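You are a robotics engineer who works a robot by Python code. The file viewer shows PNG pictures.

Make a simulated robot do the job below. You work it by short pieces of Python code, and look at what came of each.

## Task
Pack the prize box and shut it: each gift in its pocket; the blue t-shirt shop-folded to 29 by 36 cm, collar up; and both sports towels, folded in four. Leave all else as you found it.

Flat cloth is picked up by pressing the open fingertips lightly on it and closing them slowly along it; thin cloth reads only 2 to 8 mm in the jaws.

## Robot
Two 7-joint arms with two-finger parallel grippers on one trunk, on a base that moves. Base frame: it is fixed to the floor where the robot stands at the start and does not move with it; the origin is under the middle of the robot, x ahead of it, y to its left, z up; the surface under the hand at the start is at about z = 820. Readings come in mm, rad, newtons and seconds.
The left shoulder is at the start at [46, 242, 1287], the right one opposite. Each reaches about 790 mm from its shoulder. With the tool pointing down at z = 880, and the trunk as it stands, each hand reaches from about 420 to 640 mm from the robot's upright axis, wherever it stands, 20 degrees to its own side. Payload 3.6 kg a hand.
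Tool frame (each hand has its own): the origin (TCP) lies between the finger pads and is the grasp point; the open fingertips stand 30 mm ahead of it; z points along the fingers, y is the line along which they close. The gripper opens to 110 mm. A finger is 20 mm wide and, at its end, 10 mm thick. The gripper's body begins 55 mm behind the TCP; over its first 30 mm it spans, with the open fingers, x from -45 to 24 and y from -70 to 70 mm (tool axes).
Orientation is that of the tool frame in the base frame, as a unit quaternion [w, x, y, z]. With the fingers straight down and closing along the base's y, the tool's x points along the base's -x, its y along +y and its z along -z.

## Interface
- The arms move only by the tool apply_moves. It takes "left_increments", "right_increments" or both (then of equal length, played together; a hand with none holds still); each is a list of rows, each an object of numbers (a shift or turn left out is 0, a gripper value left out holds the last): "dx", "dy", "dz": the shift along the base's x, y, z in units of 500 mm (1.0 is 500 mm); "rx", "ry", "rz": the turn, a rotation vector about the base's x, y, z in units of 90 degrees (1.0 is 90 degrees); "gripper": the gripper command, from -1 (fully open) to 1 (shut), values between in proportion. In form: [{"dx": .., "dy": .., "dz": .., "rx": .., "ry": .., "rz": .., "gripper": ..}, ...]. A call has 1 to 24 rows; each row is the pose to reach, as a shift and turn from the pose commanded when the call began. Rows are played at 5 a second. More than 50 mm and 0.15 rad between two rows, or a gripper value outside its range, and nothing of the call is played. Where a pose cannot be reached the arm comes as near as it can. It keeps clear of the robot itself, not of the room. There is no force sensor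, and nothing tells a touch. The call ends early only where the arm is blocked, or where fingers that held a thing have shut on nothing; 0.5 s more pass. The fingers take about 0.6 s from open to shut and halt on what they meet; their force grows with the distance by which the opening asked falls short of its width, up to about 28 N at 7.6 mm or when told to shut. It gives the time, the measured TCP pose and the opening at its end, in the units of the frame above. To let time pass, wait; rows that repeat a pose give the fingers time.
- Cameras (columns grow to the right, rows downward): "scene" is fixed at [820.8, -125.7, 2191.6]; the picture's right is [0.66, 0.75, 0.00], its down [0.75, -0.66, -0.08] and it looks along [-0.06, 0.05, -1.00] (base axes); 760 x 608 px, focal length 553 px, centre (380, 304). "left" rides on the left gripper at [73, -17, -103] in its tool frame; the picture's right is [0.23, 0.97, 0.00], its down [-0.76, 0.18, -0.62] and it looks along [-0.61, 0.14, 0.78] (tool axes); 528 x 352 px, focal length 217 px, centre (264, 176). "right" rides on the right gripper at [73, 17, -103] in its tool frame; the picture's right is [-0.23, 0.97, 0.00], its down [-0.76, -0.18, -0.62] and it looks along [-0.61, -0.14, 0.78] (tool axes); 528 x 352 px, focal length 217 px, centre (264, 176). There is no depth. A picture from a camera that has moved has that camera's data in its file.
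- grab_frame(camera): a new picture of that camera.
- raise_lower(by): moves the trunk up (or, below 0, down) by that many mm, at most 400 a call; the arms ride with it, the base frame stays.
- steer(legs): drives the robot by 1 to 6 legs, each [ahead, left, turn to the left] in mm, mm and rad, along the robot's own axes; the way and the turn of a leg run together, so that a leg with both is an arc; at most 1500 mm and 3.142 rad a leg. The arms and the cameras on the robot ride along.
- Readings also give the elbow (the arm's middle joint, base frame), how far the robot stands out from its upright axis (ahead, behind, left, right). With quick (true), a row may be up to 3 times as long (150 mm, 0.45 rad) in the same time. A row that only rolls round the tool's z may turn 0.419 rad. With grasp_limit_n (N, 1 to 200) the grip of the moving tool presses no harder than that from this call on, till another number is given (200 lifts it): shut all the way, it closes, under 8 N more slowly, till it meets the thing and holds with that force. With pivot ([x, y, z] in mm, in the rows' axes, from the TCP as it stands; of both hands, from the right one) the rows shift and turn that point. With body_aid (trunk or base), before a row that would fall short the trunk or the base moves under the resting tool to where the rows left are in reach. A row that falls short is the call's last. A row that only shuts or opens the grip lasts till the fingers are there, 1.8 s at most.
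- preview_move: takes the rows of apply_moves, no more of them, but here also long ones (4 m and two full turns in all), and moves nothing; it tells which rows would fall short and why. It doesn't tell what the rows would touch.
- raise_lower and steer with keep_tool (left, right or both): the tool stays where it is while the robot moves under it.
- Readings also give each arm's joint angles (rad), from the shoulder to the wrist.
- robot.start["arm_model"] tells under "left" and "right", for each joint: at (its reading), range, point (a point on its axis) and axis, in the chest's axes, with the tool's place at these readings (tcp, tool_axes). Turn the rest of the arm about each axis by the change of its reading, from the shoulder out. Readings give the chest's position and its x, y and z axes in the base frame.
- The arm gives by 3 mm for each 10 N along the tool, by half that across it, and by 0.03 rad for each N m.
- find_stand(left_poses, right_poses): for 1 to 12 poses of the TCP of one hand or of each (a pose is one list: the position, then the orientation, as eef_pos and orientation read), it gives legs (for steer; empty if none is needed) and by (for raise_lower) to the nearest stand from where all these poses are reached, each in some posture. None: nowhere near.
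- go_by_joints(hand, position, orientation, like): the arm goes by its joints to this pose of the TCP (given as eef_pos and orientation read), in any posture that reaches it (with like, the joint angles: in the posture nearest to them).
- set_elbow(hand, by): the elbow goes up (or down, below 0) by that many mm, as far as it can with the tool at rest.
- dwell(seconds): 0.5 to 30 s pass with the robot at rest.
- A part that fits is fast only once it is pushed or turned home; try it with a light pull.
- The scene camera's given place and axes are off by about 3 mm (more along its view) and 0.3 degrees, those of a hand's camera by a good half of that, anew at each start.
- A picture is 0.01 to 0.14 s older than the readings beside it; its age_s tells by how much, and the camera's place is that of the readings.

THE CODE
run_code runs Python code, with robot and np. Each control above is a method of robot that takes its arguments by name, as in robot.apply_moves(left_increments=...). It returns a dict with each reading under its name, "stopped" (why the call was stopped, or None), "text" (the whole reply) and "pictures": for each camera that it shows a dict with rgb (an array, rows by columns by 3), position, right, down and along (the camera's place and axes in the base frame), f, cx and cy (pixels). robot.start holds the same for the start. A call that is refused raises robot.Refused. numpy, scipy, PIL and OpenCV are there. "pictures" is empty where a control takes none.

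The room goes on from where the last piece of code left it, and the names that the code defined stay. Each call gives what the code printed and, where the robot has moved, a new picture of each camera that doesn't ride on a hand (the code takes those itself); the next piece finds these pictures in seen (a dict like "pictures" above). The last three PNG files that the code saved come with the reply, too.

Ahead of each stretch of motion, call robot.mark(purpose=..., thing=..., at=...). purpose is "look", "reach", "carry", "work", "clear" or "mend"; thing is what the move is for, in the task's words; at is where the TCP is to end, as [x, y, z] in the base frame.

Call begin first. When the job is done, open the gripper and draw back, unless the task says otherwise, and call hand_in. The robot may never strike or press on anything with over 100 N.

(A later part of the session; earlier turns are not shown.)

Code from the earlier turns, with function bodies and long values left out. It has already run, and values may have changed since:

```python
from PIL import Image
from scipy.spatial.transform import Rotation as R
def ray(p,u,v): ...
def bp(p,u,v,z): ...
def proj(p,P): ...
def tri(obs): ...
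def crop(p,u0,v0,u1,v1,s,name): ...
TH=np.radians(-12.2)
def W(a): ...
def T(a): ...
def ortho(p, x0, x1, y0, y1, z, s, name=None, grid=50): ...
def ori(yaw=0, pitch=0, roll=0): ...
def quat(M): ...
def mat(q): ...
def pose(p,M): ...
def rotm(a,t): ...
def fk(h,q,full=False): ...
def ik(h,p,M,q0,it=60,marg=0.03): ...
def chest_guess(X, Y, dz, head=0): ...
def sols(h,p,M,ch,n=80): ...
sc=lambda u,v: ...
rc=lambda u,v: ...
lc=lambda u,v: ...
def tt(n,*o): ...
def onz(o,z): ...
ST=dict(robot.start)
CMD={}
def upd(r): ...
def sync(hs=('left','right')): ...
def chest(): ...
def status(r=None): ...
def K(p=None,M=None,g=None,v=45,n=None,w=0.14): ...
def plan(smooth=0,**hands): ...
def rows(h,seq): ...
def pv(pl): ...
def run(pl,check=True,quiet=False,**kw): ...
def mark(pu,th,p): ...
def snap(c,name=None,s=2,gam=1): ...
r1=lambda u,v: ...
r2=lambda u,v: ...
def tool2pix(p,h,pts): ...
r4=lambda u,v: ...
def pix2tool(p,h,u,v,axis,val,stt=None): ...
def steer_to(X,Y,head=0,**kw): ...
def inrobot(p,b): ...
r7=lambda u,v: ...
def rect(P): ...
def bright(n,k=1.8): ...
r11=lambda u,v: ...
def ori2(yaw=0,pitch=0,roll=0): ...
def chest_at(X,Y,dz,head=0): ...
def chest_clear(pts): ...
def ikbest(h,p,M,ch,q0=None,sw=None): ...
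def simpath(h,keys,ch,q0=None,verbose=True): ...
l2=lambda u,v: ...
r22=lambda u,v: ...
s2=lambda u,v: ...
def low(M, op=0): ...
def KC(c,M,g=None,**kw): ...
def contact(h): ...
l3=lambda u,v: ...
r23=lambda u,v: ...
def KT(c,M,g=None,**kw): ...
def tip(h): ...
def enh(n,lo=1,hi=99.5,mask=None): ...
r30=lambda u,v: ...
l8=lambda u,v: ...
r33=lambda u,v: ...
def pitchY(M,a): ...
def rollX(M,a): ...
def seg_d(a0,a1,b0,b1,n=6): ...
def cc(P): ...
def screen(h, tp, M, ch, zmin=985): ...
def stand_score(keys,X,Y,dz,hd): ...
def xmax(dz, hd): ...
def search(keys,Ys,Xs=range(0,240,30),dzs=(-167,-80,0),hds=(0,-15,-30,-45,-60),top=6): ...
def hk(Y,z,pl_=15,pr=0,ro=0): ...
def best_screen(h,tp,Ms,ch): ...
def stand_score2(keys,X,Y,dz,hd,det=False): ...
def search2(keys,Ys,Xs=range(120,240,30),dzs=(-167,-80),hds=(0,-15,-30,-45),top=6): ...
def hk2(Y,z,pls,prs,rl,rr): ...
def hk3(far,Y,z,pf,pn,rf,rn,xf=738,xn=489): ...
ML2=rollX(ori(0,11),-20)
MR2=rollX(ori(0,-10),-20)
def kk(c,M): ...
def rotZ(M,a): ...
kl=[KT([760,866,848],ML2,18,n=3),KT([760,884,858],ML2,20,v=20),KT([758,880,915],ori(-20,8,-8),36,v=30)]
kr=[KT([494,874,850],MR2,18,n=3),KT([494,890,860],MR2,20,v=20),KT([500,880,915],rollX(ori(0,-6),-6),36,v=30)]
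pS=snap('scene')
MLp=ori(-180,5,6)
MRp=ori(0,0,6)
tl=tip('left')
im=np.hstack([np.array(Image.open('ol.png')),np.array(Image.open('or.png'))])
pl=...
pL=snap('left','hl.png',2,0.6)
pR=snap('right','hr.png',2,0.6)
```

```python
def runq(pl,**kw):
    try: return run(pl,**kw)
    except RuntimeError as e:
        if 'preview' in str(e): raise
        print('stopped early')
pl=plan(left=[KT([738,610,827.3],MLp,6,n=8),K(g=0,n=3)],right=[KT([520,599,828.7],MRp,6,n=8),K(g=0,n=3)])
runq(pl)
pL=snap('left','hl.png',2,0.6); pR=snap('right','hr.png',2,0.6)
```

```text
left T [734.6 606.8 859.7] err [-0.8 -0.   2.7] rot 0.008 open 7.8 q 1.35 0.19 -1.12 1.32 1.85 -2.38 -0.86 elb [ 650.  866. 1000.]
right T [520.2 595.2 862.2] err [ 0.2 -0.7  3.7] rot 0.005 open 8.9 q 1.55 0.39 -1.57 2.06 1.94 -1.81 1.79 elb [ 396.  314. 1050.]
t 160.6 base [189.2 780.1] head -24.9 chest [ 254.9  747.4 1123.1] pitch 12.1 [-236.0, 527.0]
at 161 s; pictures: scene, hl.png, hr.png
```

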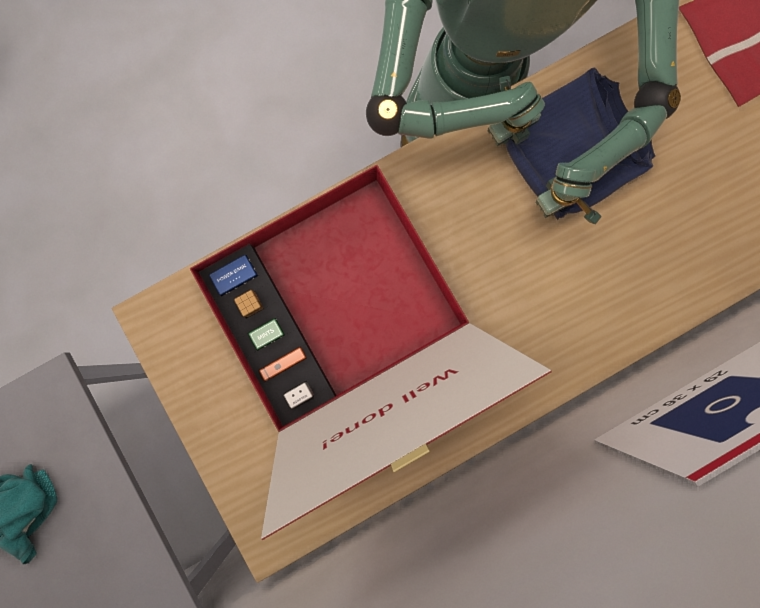

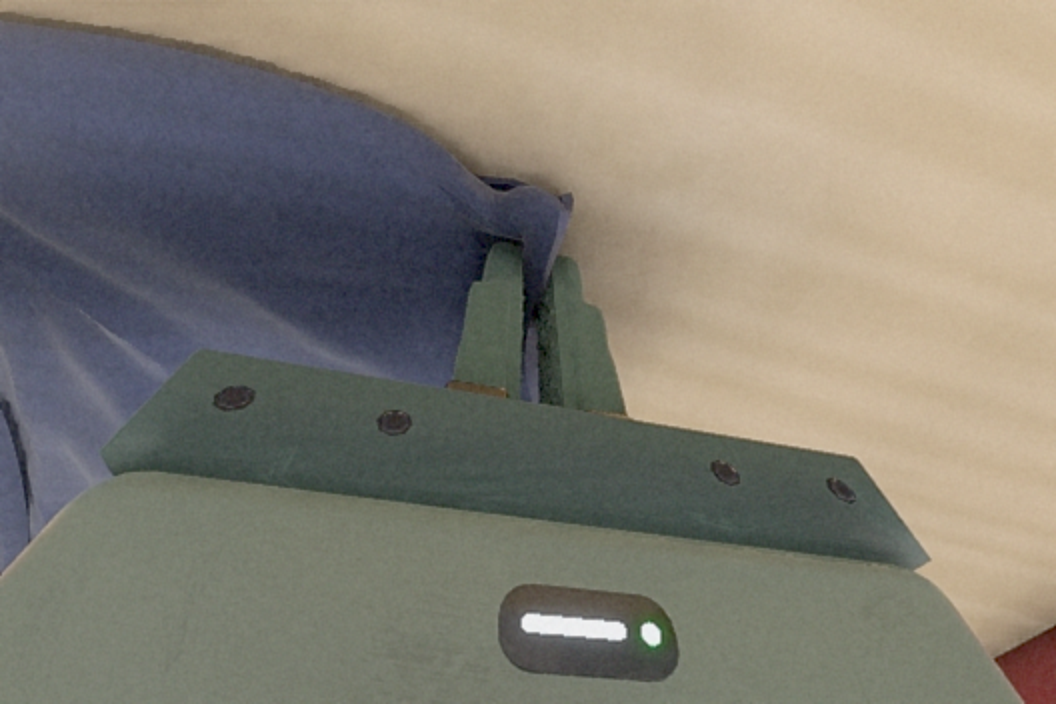

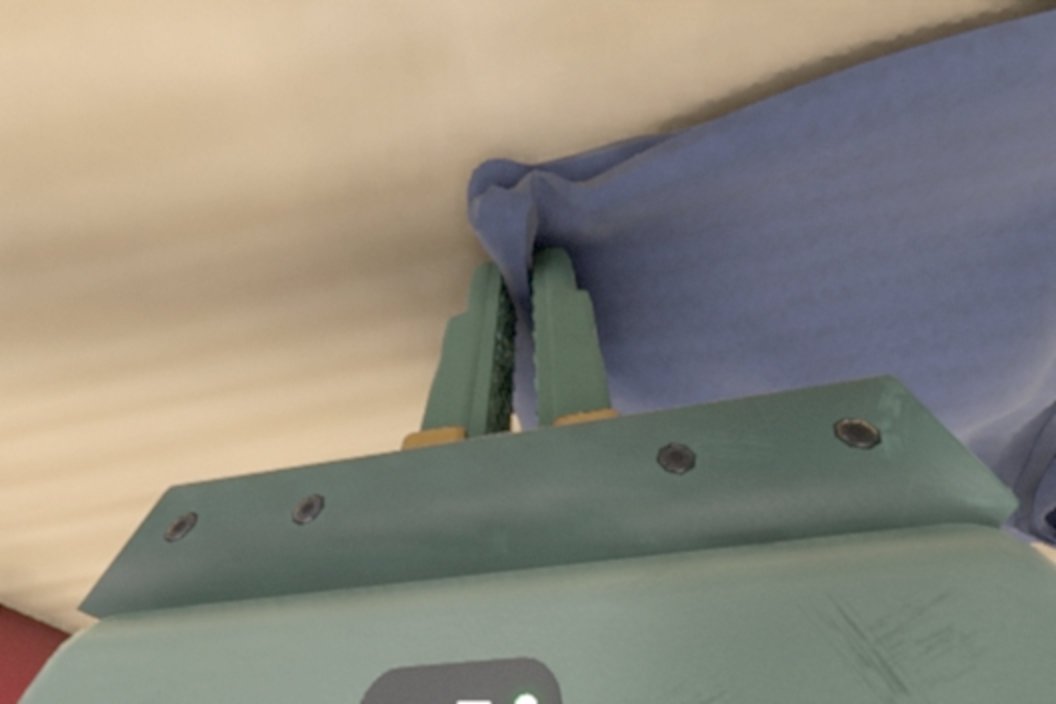

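```python
mark('carry','blue t-shirt',[510,205,885])
pl=plan(smooth=1,left=[KT([738,618,880],ori(-180,5,6),0,v=25),KT([738,655,1035],ori(-180,12,0),0,v=32)],right=[KT([520,608,882],ori(0,0,6),0,v=25),KT([520,647,1035],ori(0,3,8),0,v=32)])
run(pl)
pL=snap('left','hl.png',2,0.6); pR=snap('right','hr.png',2,0.6)
print(tip('left'),tip('right'))
```

```text
left T [ 732.2  655.3 1064.1] err [ 0.5  0.3 -0.2] rot 0.004 open 7.8 q 1.90 0.43 -1.30 1.61 2.40 -2.42 -0.64 elb [ 685.  931. 1160.]
right T [ 518.8  643.  1065.5] err [0.4 0.1 0.8] rot 0.003 open 7.6 q 2.05 0.26 -1.37 1.99 2.51 -1.90 1.96 elb [ 417.  347. 1205.]
t 162.8 base [189.3 780.1] head -24.9 chest [ 256.6  747.1 1123. ] pitch 12.2 [-236.0, 527.0]
[ 738.4  655.4 1034.7] [ 520.4  647.2 1035.8]
at 164 s; pictures: scene, hl.png, hr.png
```

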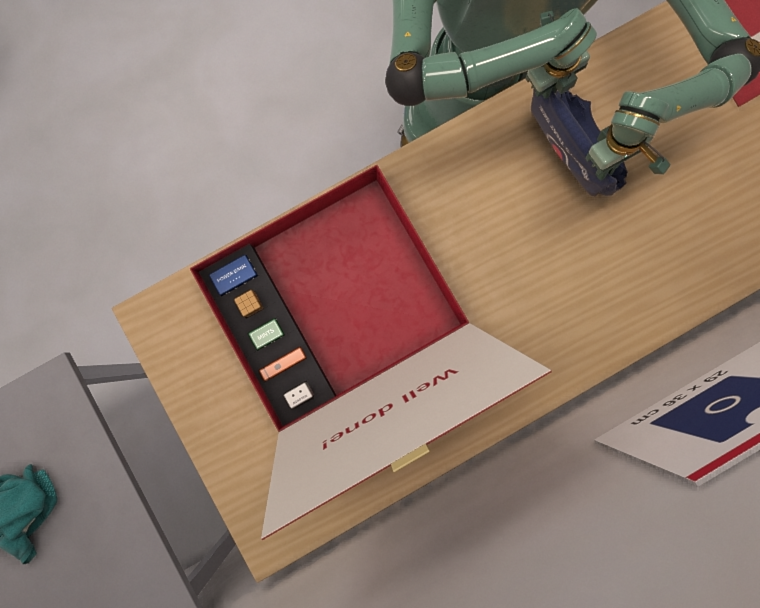

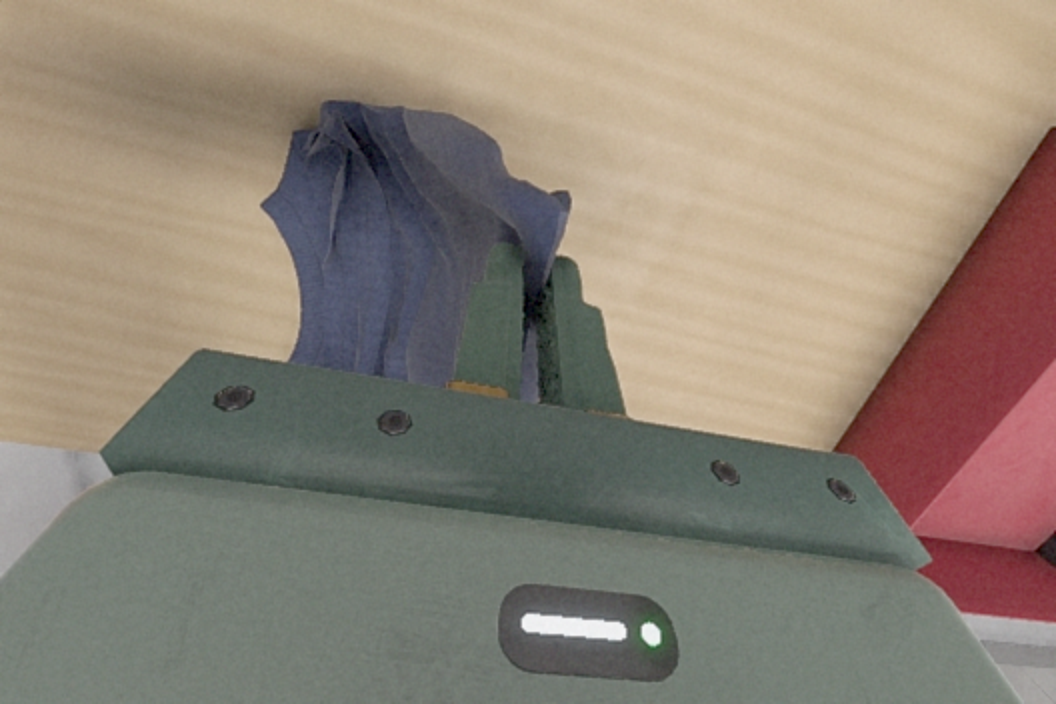

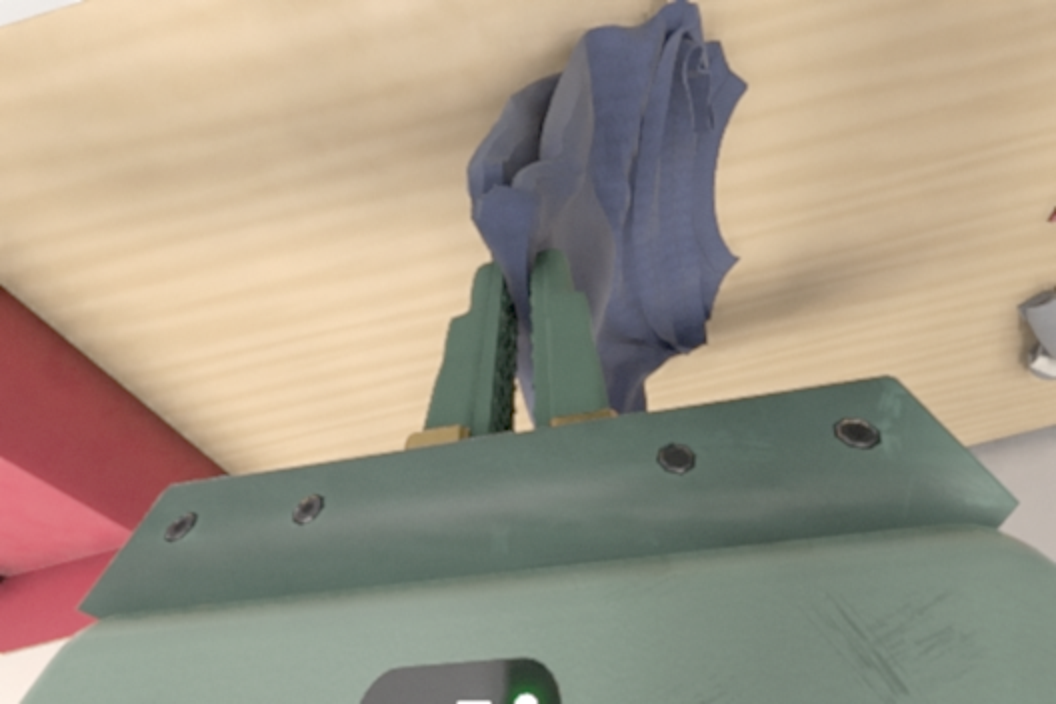

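```python
r=robot.raise_lower(by=280);upd(r);sync();status(r)
print(tip('left'),tip('right'))
pS=snap('scene');crop(pS,500,20,720,230,5,'cs.png'); bright('cs.png',1.7)
pL=snap('left','hl.png',2,0.6); pR=snap('right','hr.png',2,0.6)
```

```text
left T [ 732.2  655.7 1343.5] err [0. 0. 0.] rot 0.000 open 7.8 q 1.78 0.33 -1.45 1.27 2.25 -2.18 -1.02 elb [ 616.  928. 1463.]
right T [ 518.8  644.1 1344.4] err [0. 0. 0.] rot 0.000 open 7.6 q 2.07 0.26 -1.69 1.78 2.53 -1.61 1.51 elb [ 337.  384. 1542.]
t 167.9 base [189.3 780.1] head -24.9 chest [ 195.1  776.1 1402.7] pitch 1.4 [-516.0, 247.0]
[ 738.4  655.7 1314.2] [ 520.4  648.2 1314.7]
at 168 s; pictures: scene, cs.png, hl.png, hr.png
```

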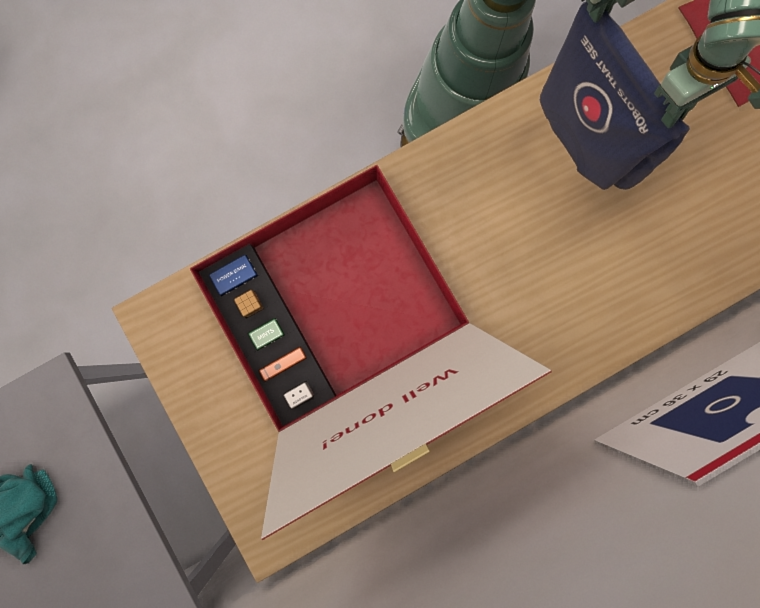

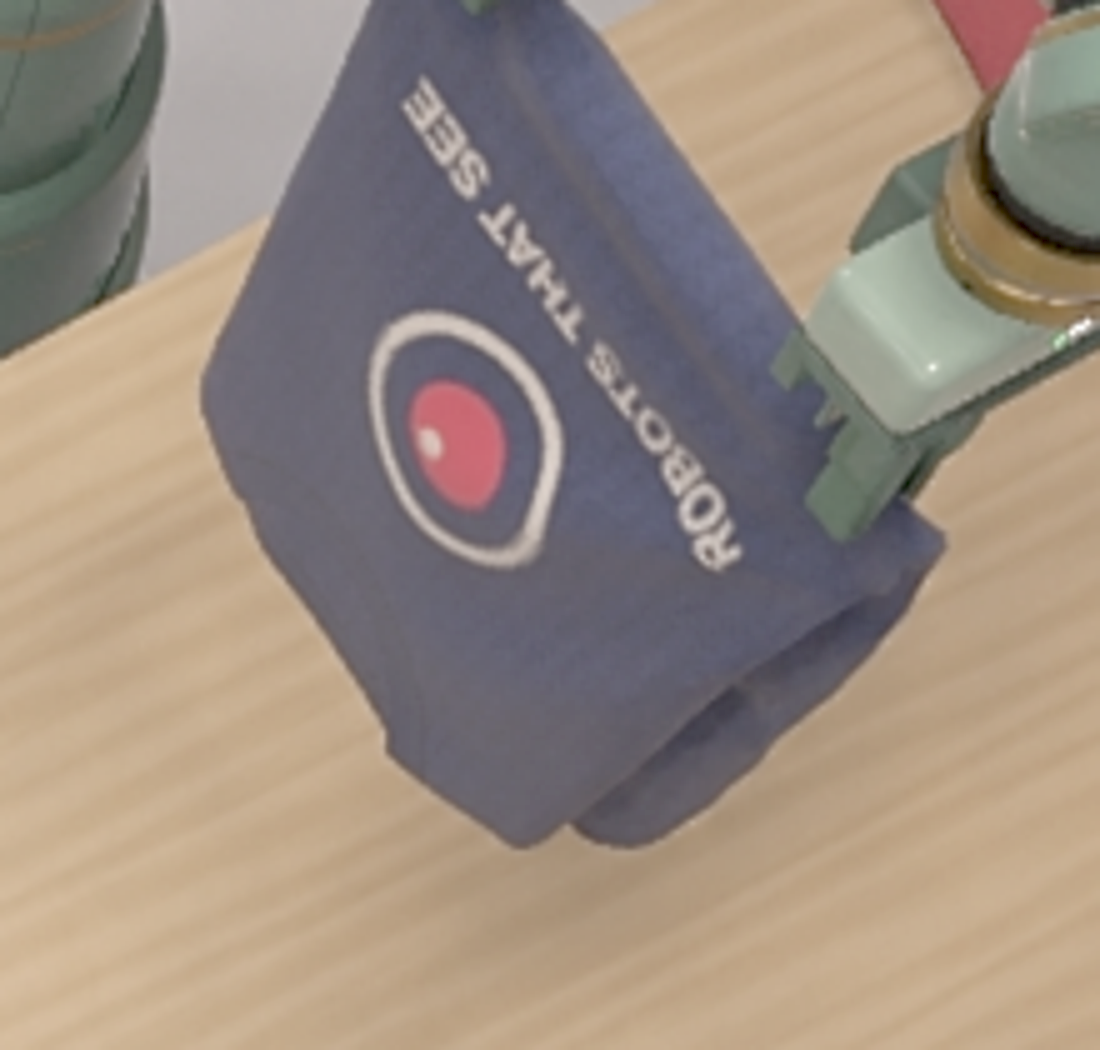

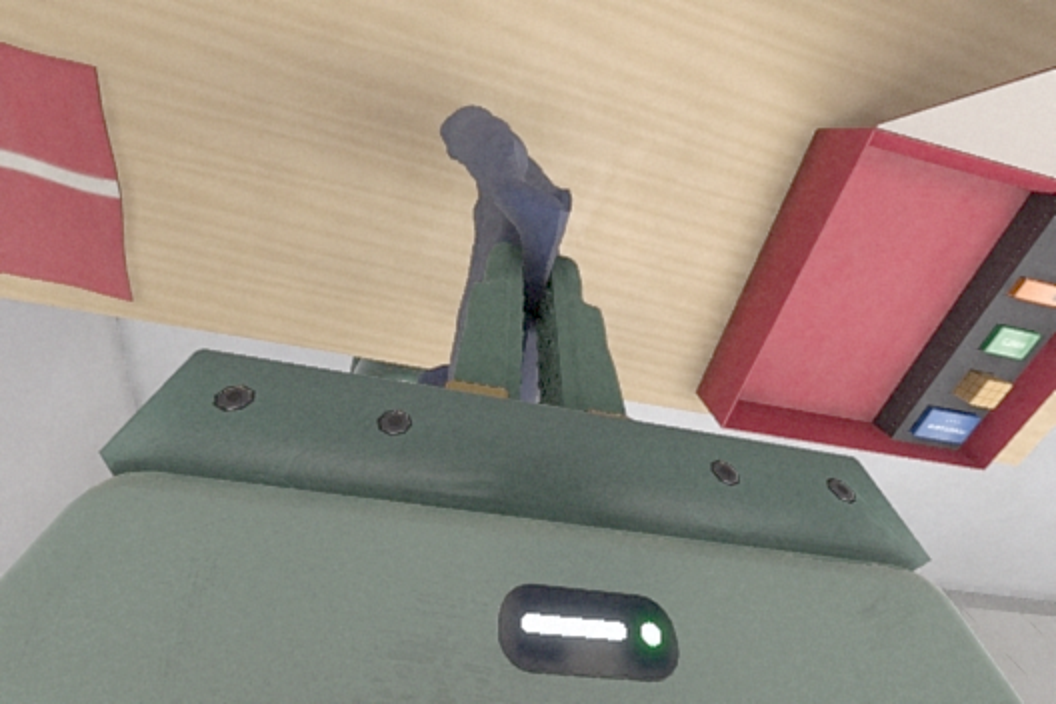

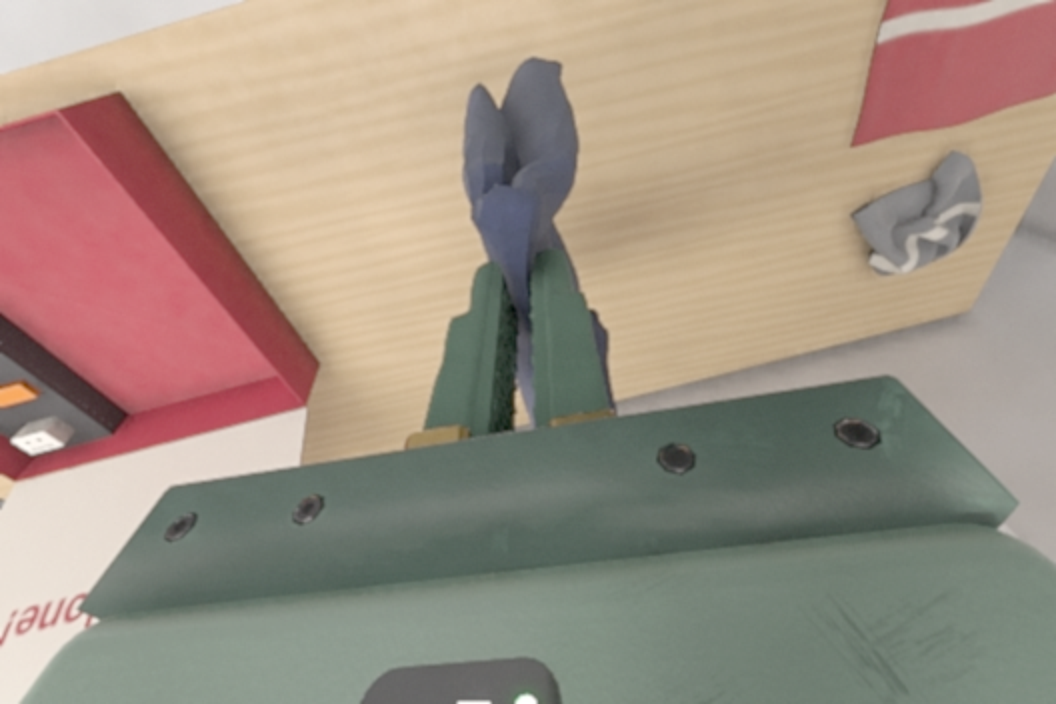

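```python
b=ST['robot x, y, heading'];Bc=T([b[0],b[1],0]);hd=np.degrees(b[2]-TH)
tl,tr=tip('left'),tip('right');c0=(tl+tr)/2;d=tl-tr;half=np.linalg.norm(d[:2])/2;a0=np.degrees(np.arctan2(d[1],d[0]));print(c0,half,a0)
c1=Bc+R.from_euler('z',hd,degrees=True).apply([470,0,1317]);A=90+hd
kl=[];kr=[]
for s in (0.25,0.5,0.75,1):
    a=A*s; u=np.array([np.cos(np.radians(a+a0*(1-s))),np.sin(np.radians(a+a0*(1-s))),0]);c=c0+(c1-c0)*s
    kl.append(KT(c+half*u,rotZ(ori(-180,12-7*s,-18*s),a),0,n=4));kr.append(KT(c-half*u,rotZ(ori(0,3-3*s,8-26*s),a),0,n=4))
ch=(np.array(ST['chest position']),np.array(ST['chest axes']).T)
for h,ks in (('left',kl),('right',kr)):
    simpath(h,[(CMD[h][0],CMD[h][1])]+[(k['p'],k['M']) for k in ks],ch,np.array(ST[h+'_joint angles']))
pl=plan(left=kl,right=kr);print(len(pl['left']))
run(pl)
r=steer_to(235,80,0)
print(tip('left'),tip('right'))
pS=snap('scene','sc.png',2)
pL=snap('left','hl.png',2,0.6); pR=snap('right','hr.png',2,0.6)
```

```text
[ 629.4  651.9 1314.4] 109.09132569288501 1.9601958345742208
l [ 732.  656. 1344.] ep 0 er 0.00 q 1.78 0.33 -1.45 1.27 2.25 -2.18 -1.02 elb [ 617.  927. 1462.] chest 267
l [ 724.  668. 1345.] ep 0 er 0.00 q 1.82 0.39 -1.50 1.36 2.28 -2.11 -0.73 elb [ 618.  948. 1471.] chest 271
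l [ 707.  679. 1345.] ep 0 er 0.00 q 1.87 0.46 -1.56 1.50 2.28 -2.02 -0.42 elb [ 618.  969. 1481.] chest 270
l [ 683.  684. 1345.] ep 0 er 0.00 q 1.93 0.50 -1.63 1.65 2.25 -1.94 -0.06 elb [ 614.  983. 1497.] chest 251
l [ 652.  682. 1345.] ep 0 er 0.00 q 2.02 0.48 -1.71 1.78 2.23 -1.88 0.33 elb [ 606.  981. 1520.] chest 213
r [ 519.  644. 1344.] ep 0 er 0.00 q 2.07 0.26 -1.69 1.77 2.53 -1.61 1.51 elb [ 338.  384. 1541.] chest 116
r [ 521.  600. 1345.] ep 0 er 0.00 q 2.05 0.32 -1.68 1.76 2.55 -1.79 1.25 elb [ 332.  370. 1534.] chest 156
r [ 529.  559. 1346.] ep 0 er 0.00 q 2.01 0.37 -1.65 1.76 2.50 -1.93 0.99 elb [ 324.  354. 1522.] chest 165
r [ 543.  520. 1346.] ep 0 er 0.00 q 1.94 0.45 -1.58 1.78 2.37 -2.01 0.71 elb [ 316.  334. 1502.] chest 183
r [ 561.  487. 1346.] ep 0 er 0.00 q 1.82 0.53 -1.46 1.81 2.19 -2.03 0.38 elb [ 305.  313. 1471.] chest 214
16
left T [ 650.9  680.9 1345.6] err [-1.1 -1.6  0.2] rot 0.005 open 7.3 q 2.03 0.47 -1.71 1.78 2.23 -1.87 0.32 elb [ 605.  980. 1521.]
right T [ 559.9  485.6 1346.4] err [-1.2 -1.4  0.9] rot 0.005 open 7.3 q 1.84 0.53 -1.48 1.81 2.20 -2.01 0.37 elb [ 303.  313. 1476.]
t 172.9 base [189.3 780.1] head -24.9 chest [ 194.5  775.7 1402.7] pitch 1.3 [-516.0, 247.0]
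left T [ 696.5  190.6 1346. ] err [0. 0. 0.] rot 0.000 open 7.3 q 2.03 0.47 -1.71 1.78 2.23 -1.87 0.32 elb [ 525.  441. 1521.]
right T [ 700.   -24.9 1346. ] err [0. 0. 0.] rot 0.000 open 7.3 q 1.84 0.53 -1.48 1.81 2.20 -2.01 0.37 elb [ 543. -293. 1475.]
t 177.3 base [234.1  80.3] head 1.1 chest [ 244.3   77.2 1402.8] pitch 1.3 [-516.0, 247.0]
[ 705.6  193.3 1317.5] [ 709.2  -24.8 1317.5]
at 178 s; pictures: scene, sc.png, hl.png, hr.png
```

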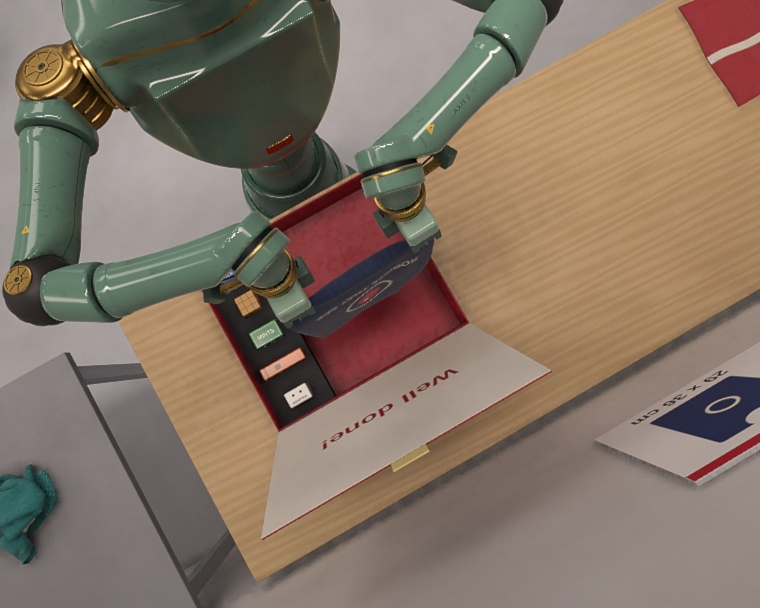

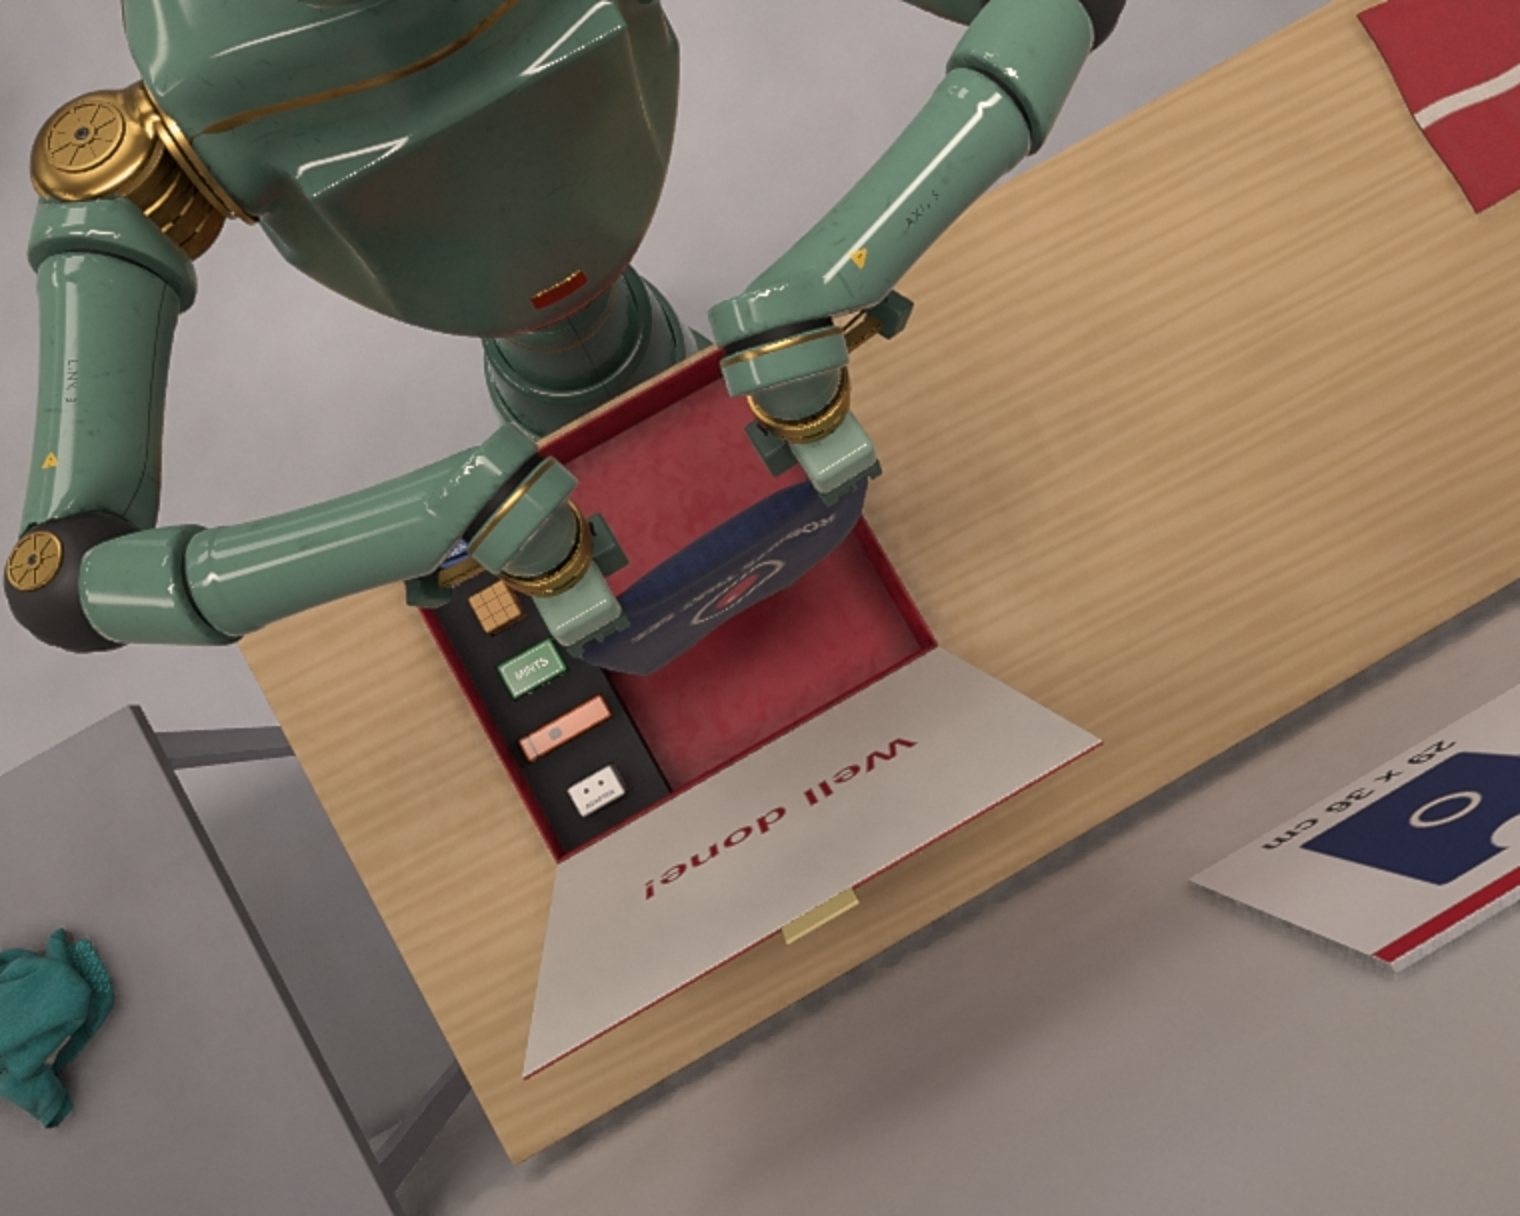

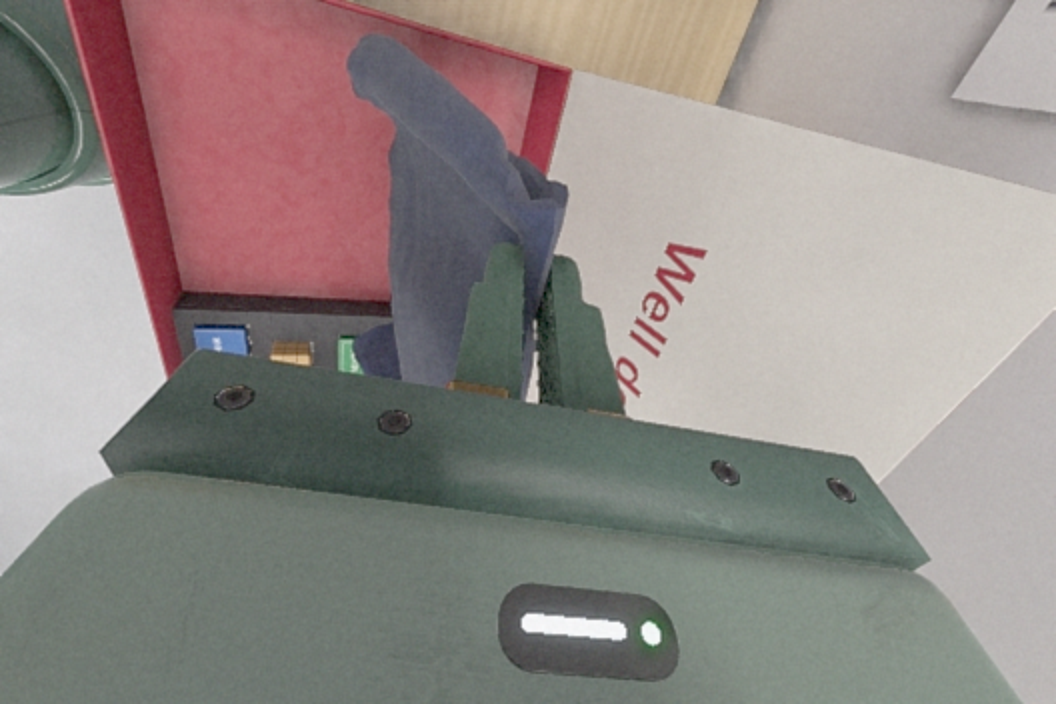

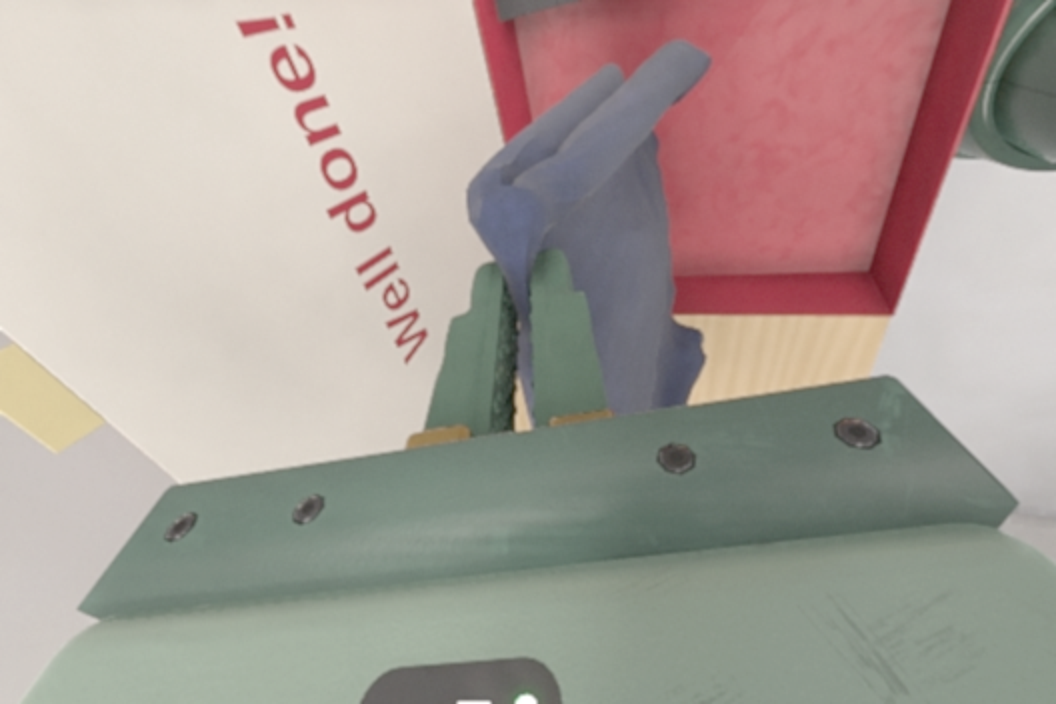

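```python
crop(pS,270,220,470,360,6,'cs.png'); bright('cs.png',2.2)
tt('right shoulder corner',(pS,645/2,674/2),(pR,614/2,63/2))
print('rim far-left', onz((pL,571/2,69/2),928), 'floor far-left?',onz((pL,540/2,66/2),828))
print('foam base near',onz((pL,183/2,292/2),828),'foam top',onz((pL,175/2,308/2),881))
print('R: floor near-left',onz((pR,871/2,271/2),828),'rim near-left',onz((pR,893/2,313/2),928), 'left rim',onz((pR,690/2,313/2),928),'left floor',onz((pR,690/2,275/2),828))
print('R: far floor',onz((pR,517/2,22/2),828),onz((pR,530/2,110/2),828),'far rim',onz((pR,475/2,5/2),928),onz((pR,505/2,140/2),928))
print('L: near floor',onz((pL,128/2,5/2),828),'near rim',onz((pL,68/2,5/2),928),onz((pL,168/2,372/2),928))
for nm,(u,v) in dict(hemR=(695,45),).items(): print(nm,onz((pR,u/2,v/2),1030))
print('hemL',onz((pL,375/2,38/2),1030))
```

```text
right shoulder corner [740.4 -43.3 962.8] [array([ 1.1, -2.8]), array([-2.6, -2.7])]
rim far-left [874.4 264.5 928. ] floor far-left? [875.8 260.  828. ]
foam base near [455.3 -92.5 828. ] foam top [460.3 -85.6 881. ]
R: floor near-left [446.3 272.6 828. ] rim near-left [446.6 269.4 928. ] left rim [668.4 269.2 928. ] left floor [672.1 270.2 828. ]
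R: far floor [868.9 -83.2 828. ] [873.9  10.9 828. ] far rim [ 873.6 -107.5  928. ] [875.4  19.4 928. ]
L: near floor [459.6 213.6 828. ] near rim [451.9 210.3 928. ] [ 454.6 -147.9  928. ]
hemR [ 664.5  -47.1 1030. ]
hemL [ 668.4  245.7 1030. ]
at 178 s; pictures: cs.png
```

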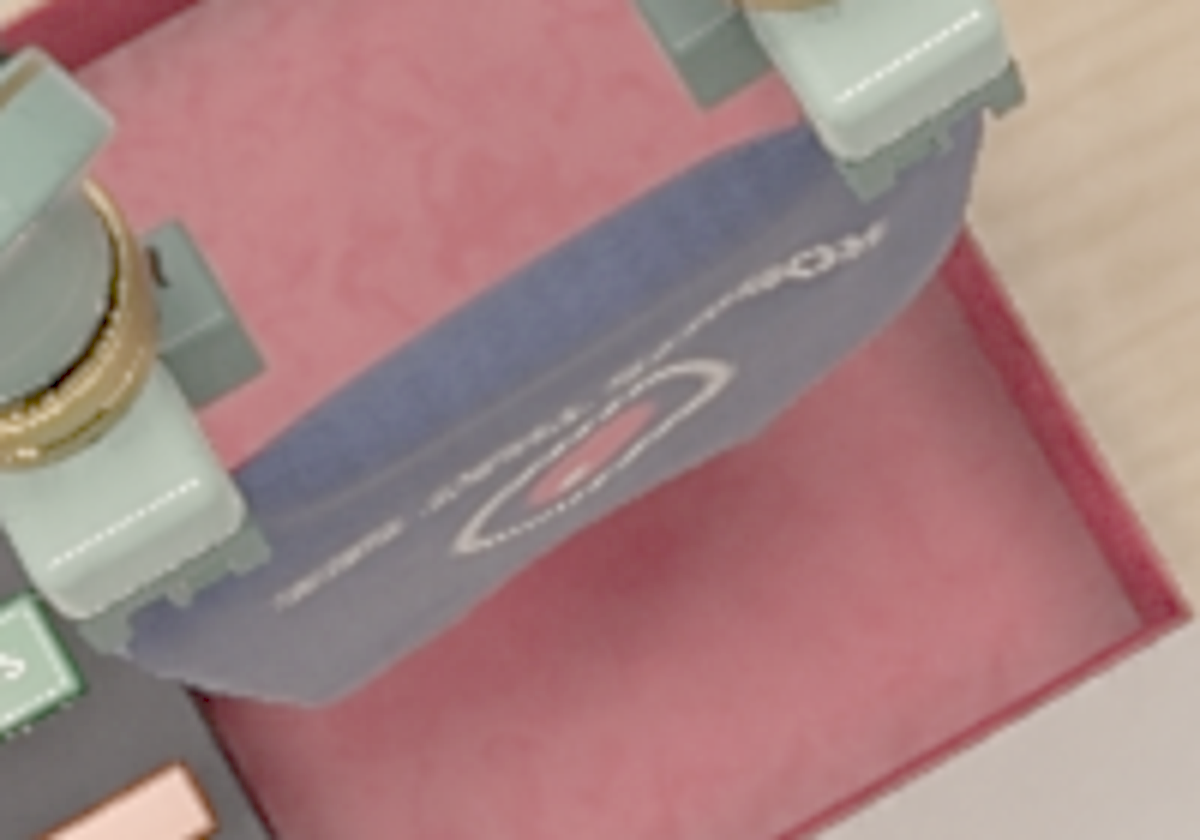

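```python
def MLb(p): return pitchY(rotZ(ori(-180,5,0),90),p)
def MRb(p): return pitchY(ori(90,0,0),p)
YL,YR=186,-32
def both(X,z,p,g=0,**kw): return KT([X,YL,z],MLb(p),g,**kw),KT([X,YR,z],MRb(p),g,**kw)
ks=[both(815,1262,24,n=9),both(826,1172,25,n=5)]
pl=plan(smooth=2,left=[k[0] for k in ks],right=[k[1] for k in ks])
run(pl)
pS=snap('scene');crop(pS,260,200,500,420,5,'cs.png'); bright('cs.png',1.8)
pL=snap('left','hl.png',2,0.6); pR=snap('right','hr.png',2,0.6)
```

```text
left T [ 813.   184.9 1198.9] err [-0.4  1.5 -0.2] rot 0.003 open 7.3 q 1.62 0.34 -1.72 1.40 1.65 -1.57 0.04 elb [ 563.  400. 1407.]
right T [ 813.2  -31.  1199.2] err [-0.1  1.   0. ] rot 0.004 open 7.3 q 1.45 0.43 -1.46 1.47 1.56 -1.67 -0.00 elb [ 561. -263. 1364.]
t 182.0 base [234.1  80.5] head 1.1 chest [ 244.4   78.3 1402.8] pitch 1.4 [-516.0, 247.0]
at 183 s; pictures: scene, cs.png, hl.png, hr.png
```

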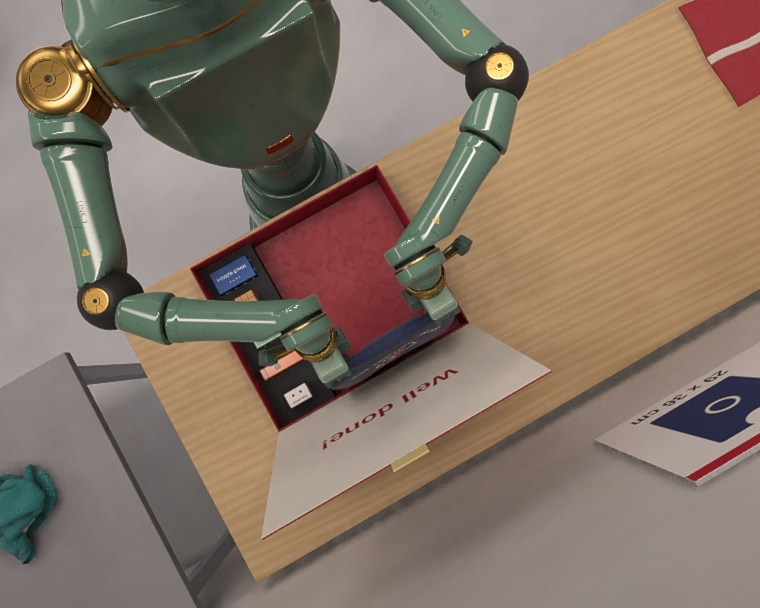

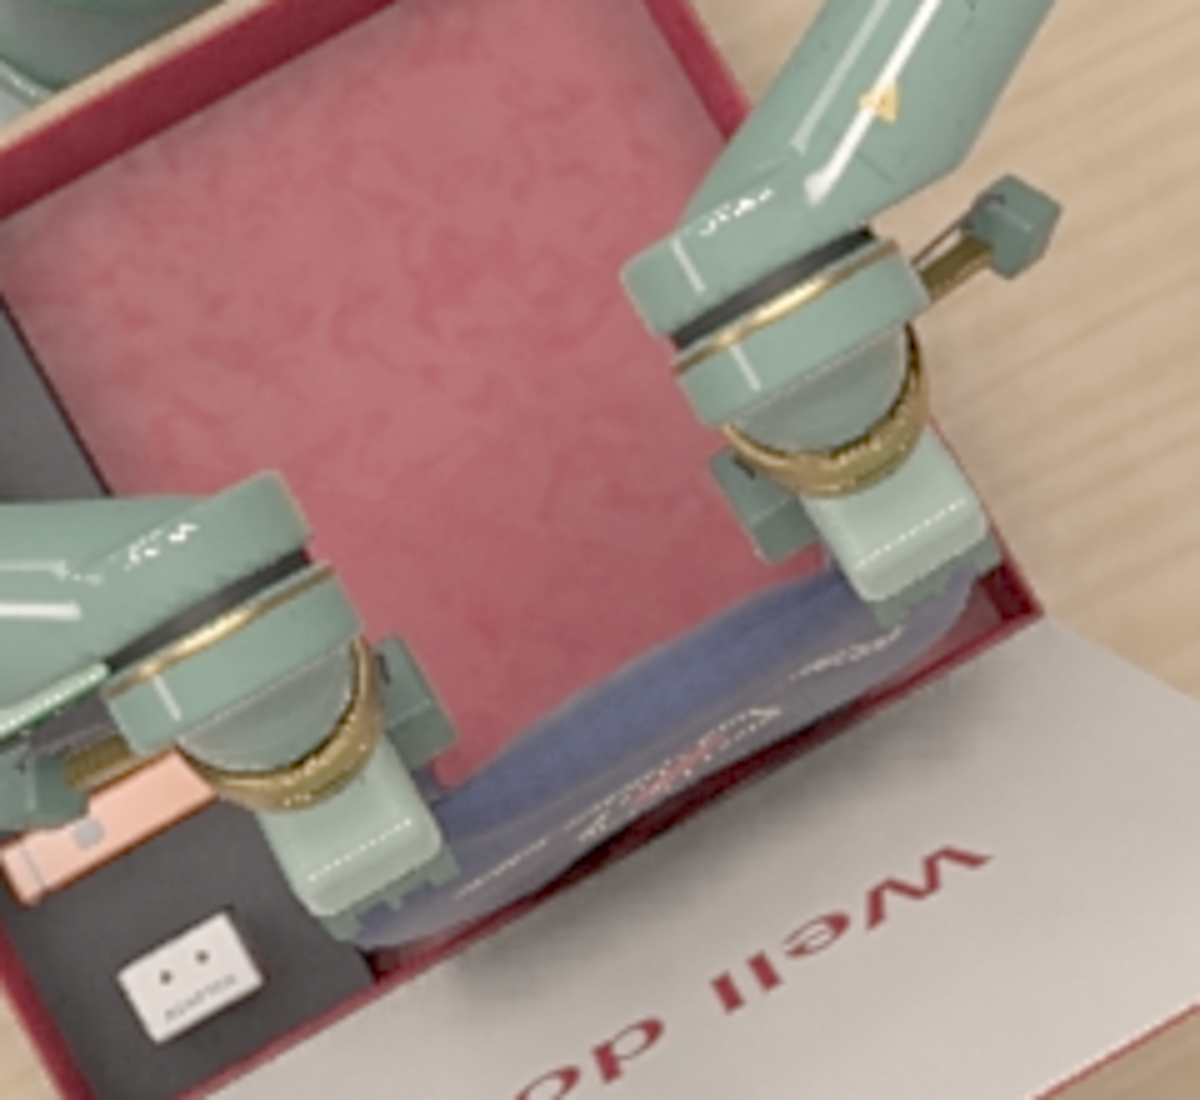

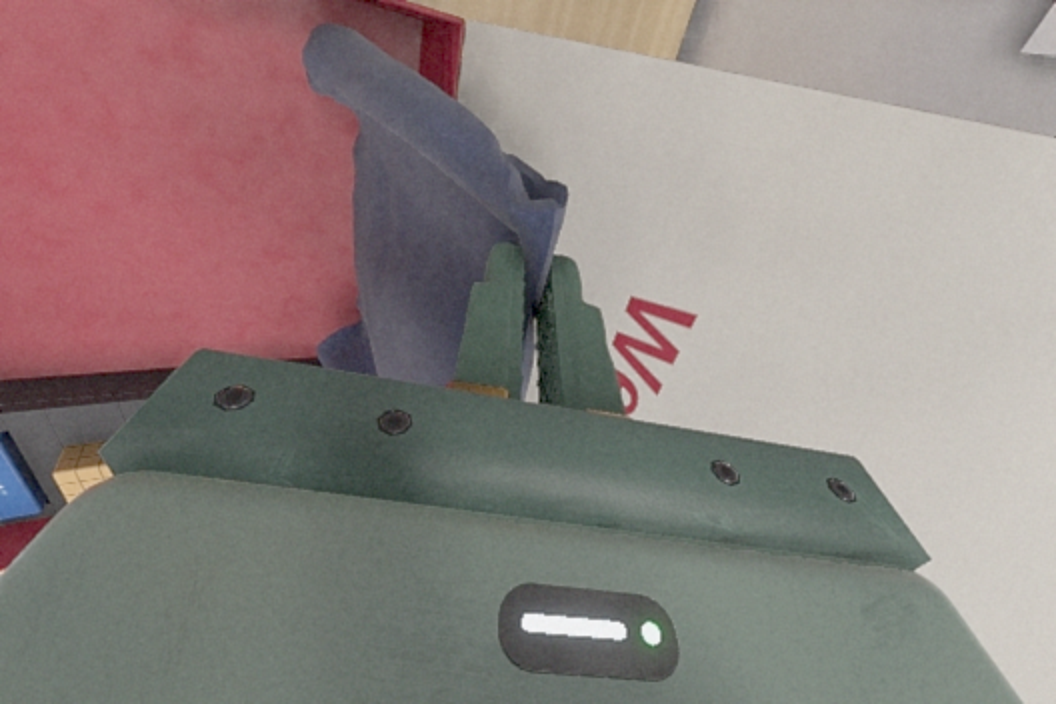

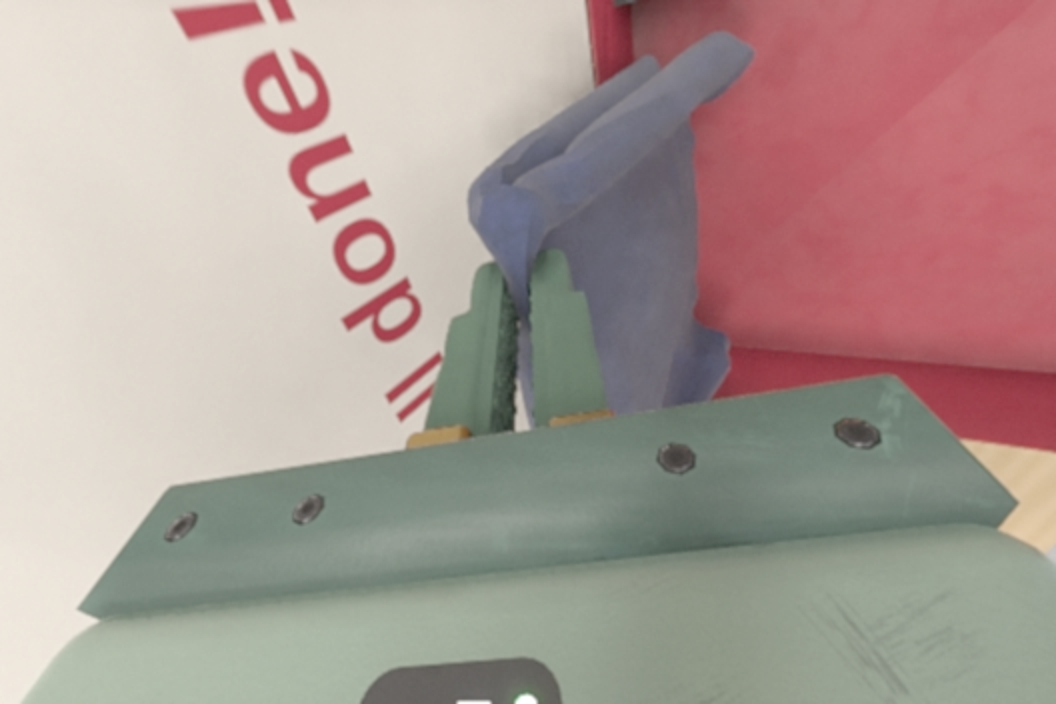

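```python
tt('hem L',(pL,308/2,60/2),(pR,730/2,350/2))
tt('hem R',(pR,752/2,52/2),(pL,319/2,350/2))
for z in (828,845,870):
    print(z,'collar tips',onz((pS,260+795/5,200+735/5),z),onz((pS,260+565/5,200+870/5),z),'sh R',onz((pR,652/2,57/2),z),onz((pS,260+400/5,200+945/5),z))
```

```text
hem L [777.3 218.5 903.1] [array([-0.8, -0.2]), array([-0.5, -0. ])]
hem R [778.2 -41.9 880.2] [array([-0.9,  0.2]), array([-0.6,  0. ])]
828 collar tips [873.2 135.5 828. ] [875.2   4.8 828. ] sh R [859.1 -44.8 828. ] [867.3 -83.2 828. ]
845 collar tips [872.7 134.5 845. ] [874.6   5.4 845. ] sh R [855.2 -46.9 845. ] [866.8 -81.6 845. ]
870 collar tips [871.8 132.9 870. ] [873.7   6.2 870. ] sh R [849.5 -50.1 870. ] [866.1 -79.1 870. ]
at 183 s; pictures: none, as the robot has not moved
```

```python
ks=[both(804,1143,25,v=18),both(797,1116,25,v=18),both(755,1096,24,v=22),both(680,1030,22,v=28)]
pl=plan(smooth=1,left=[k[0] for k in ks],right=[k[1] for k in ks])
run(pl)
pS=snap('scene');crop(pS,260,200,500,420,5,'cs.png'); bright('cs.png',1.8)
pL=snap('left','hl.png',2,0.6); pR=snap('right','hr.png',2,0.6)
```

```text
left T [ 668.6  184.9 1058.2] err [-0.2  1.5  0.5] rot 0.004 open 7.3 q 1.42 0.44 -1.92 1.86 1.33 -1.55 0.52 elb [ 546.  433. 1340.]
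right T [ 669.   -31.4 1058.1] err [0.2 0.6 0.3] rot 0.006 open 7.3 q 1.18 0.58 -1.63 1.92 1.25 -1.64 0.38 elb [ 521. -306. 1288.]
t 185.6 base [234.1  80.5] head 1.1 chest [ 244.5   78.2 1402.4] pitch 1.4 [-516.0, 247.0]
at 186 s; pictures: scene, cs.png, hl.png, hr.png
```

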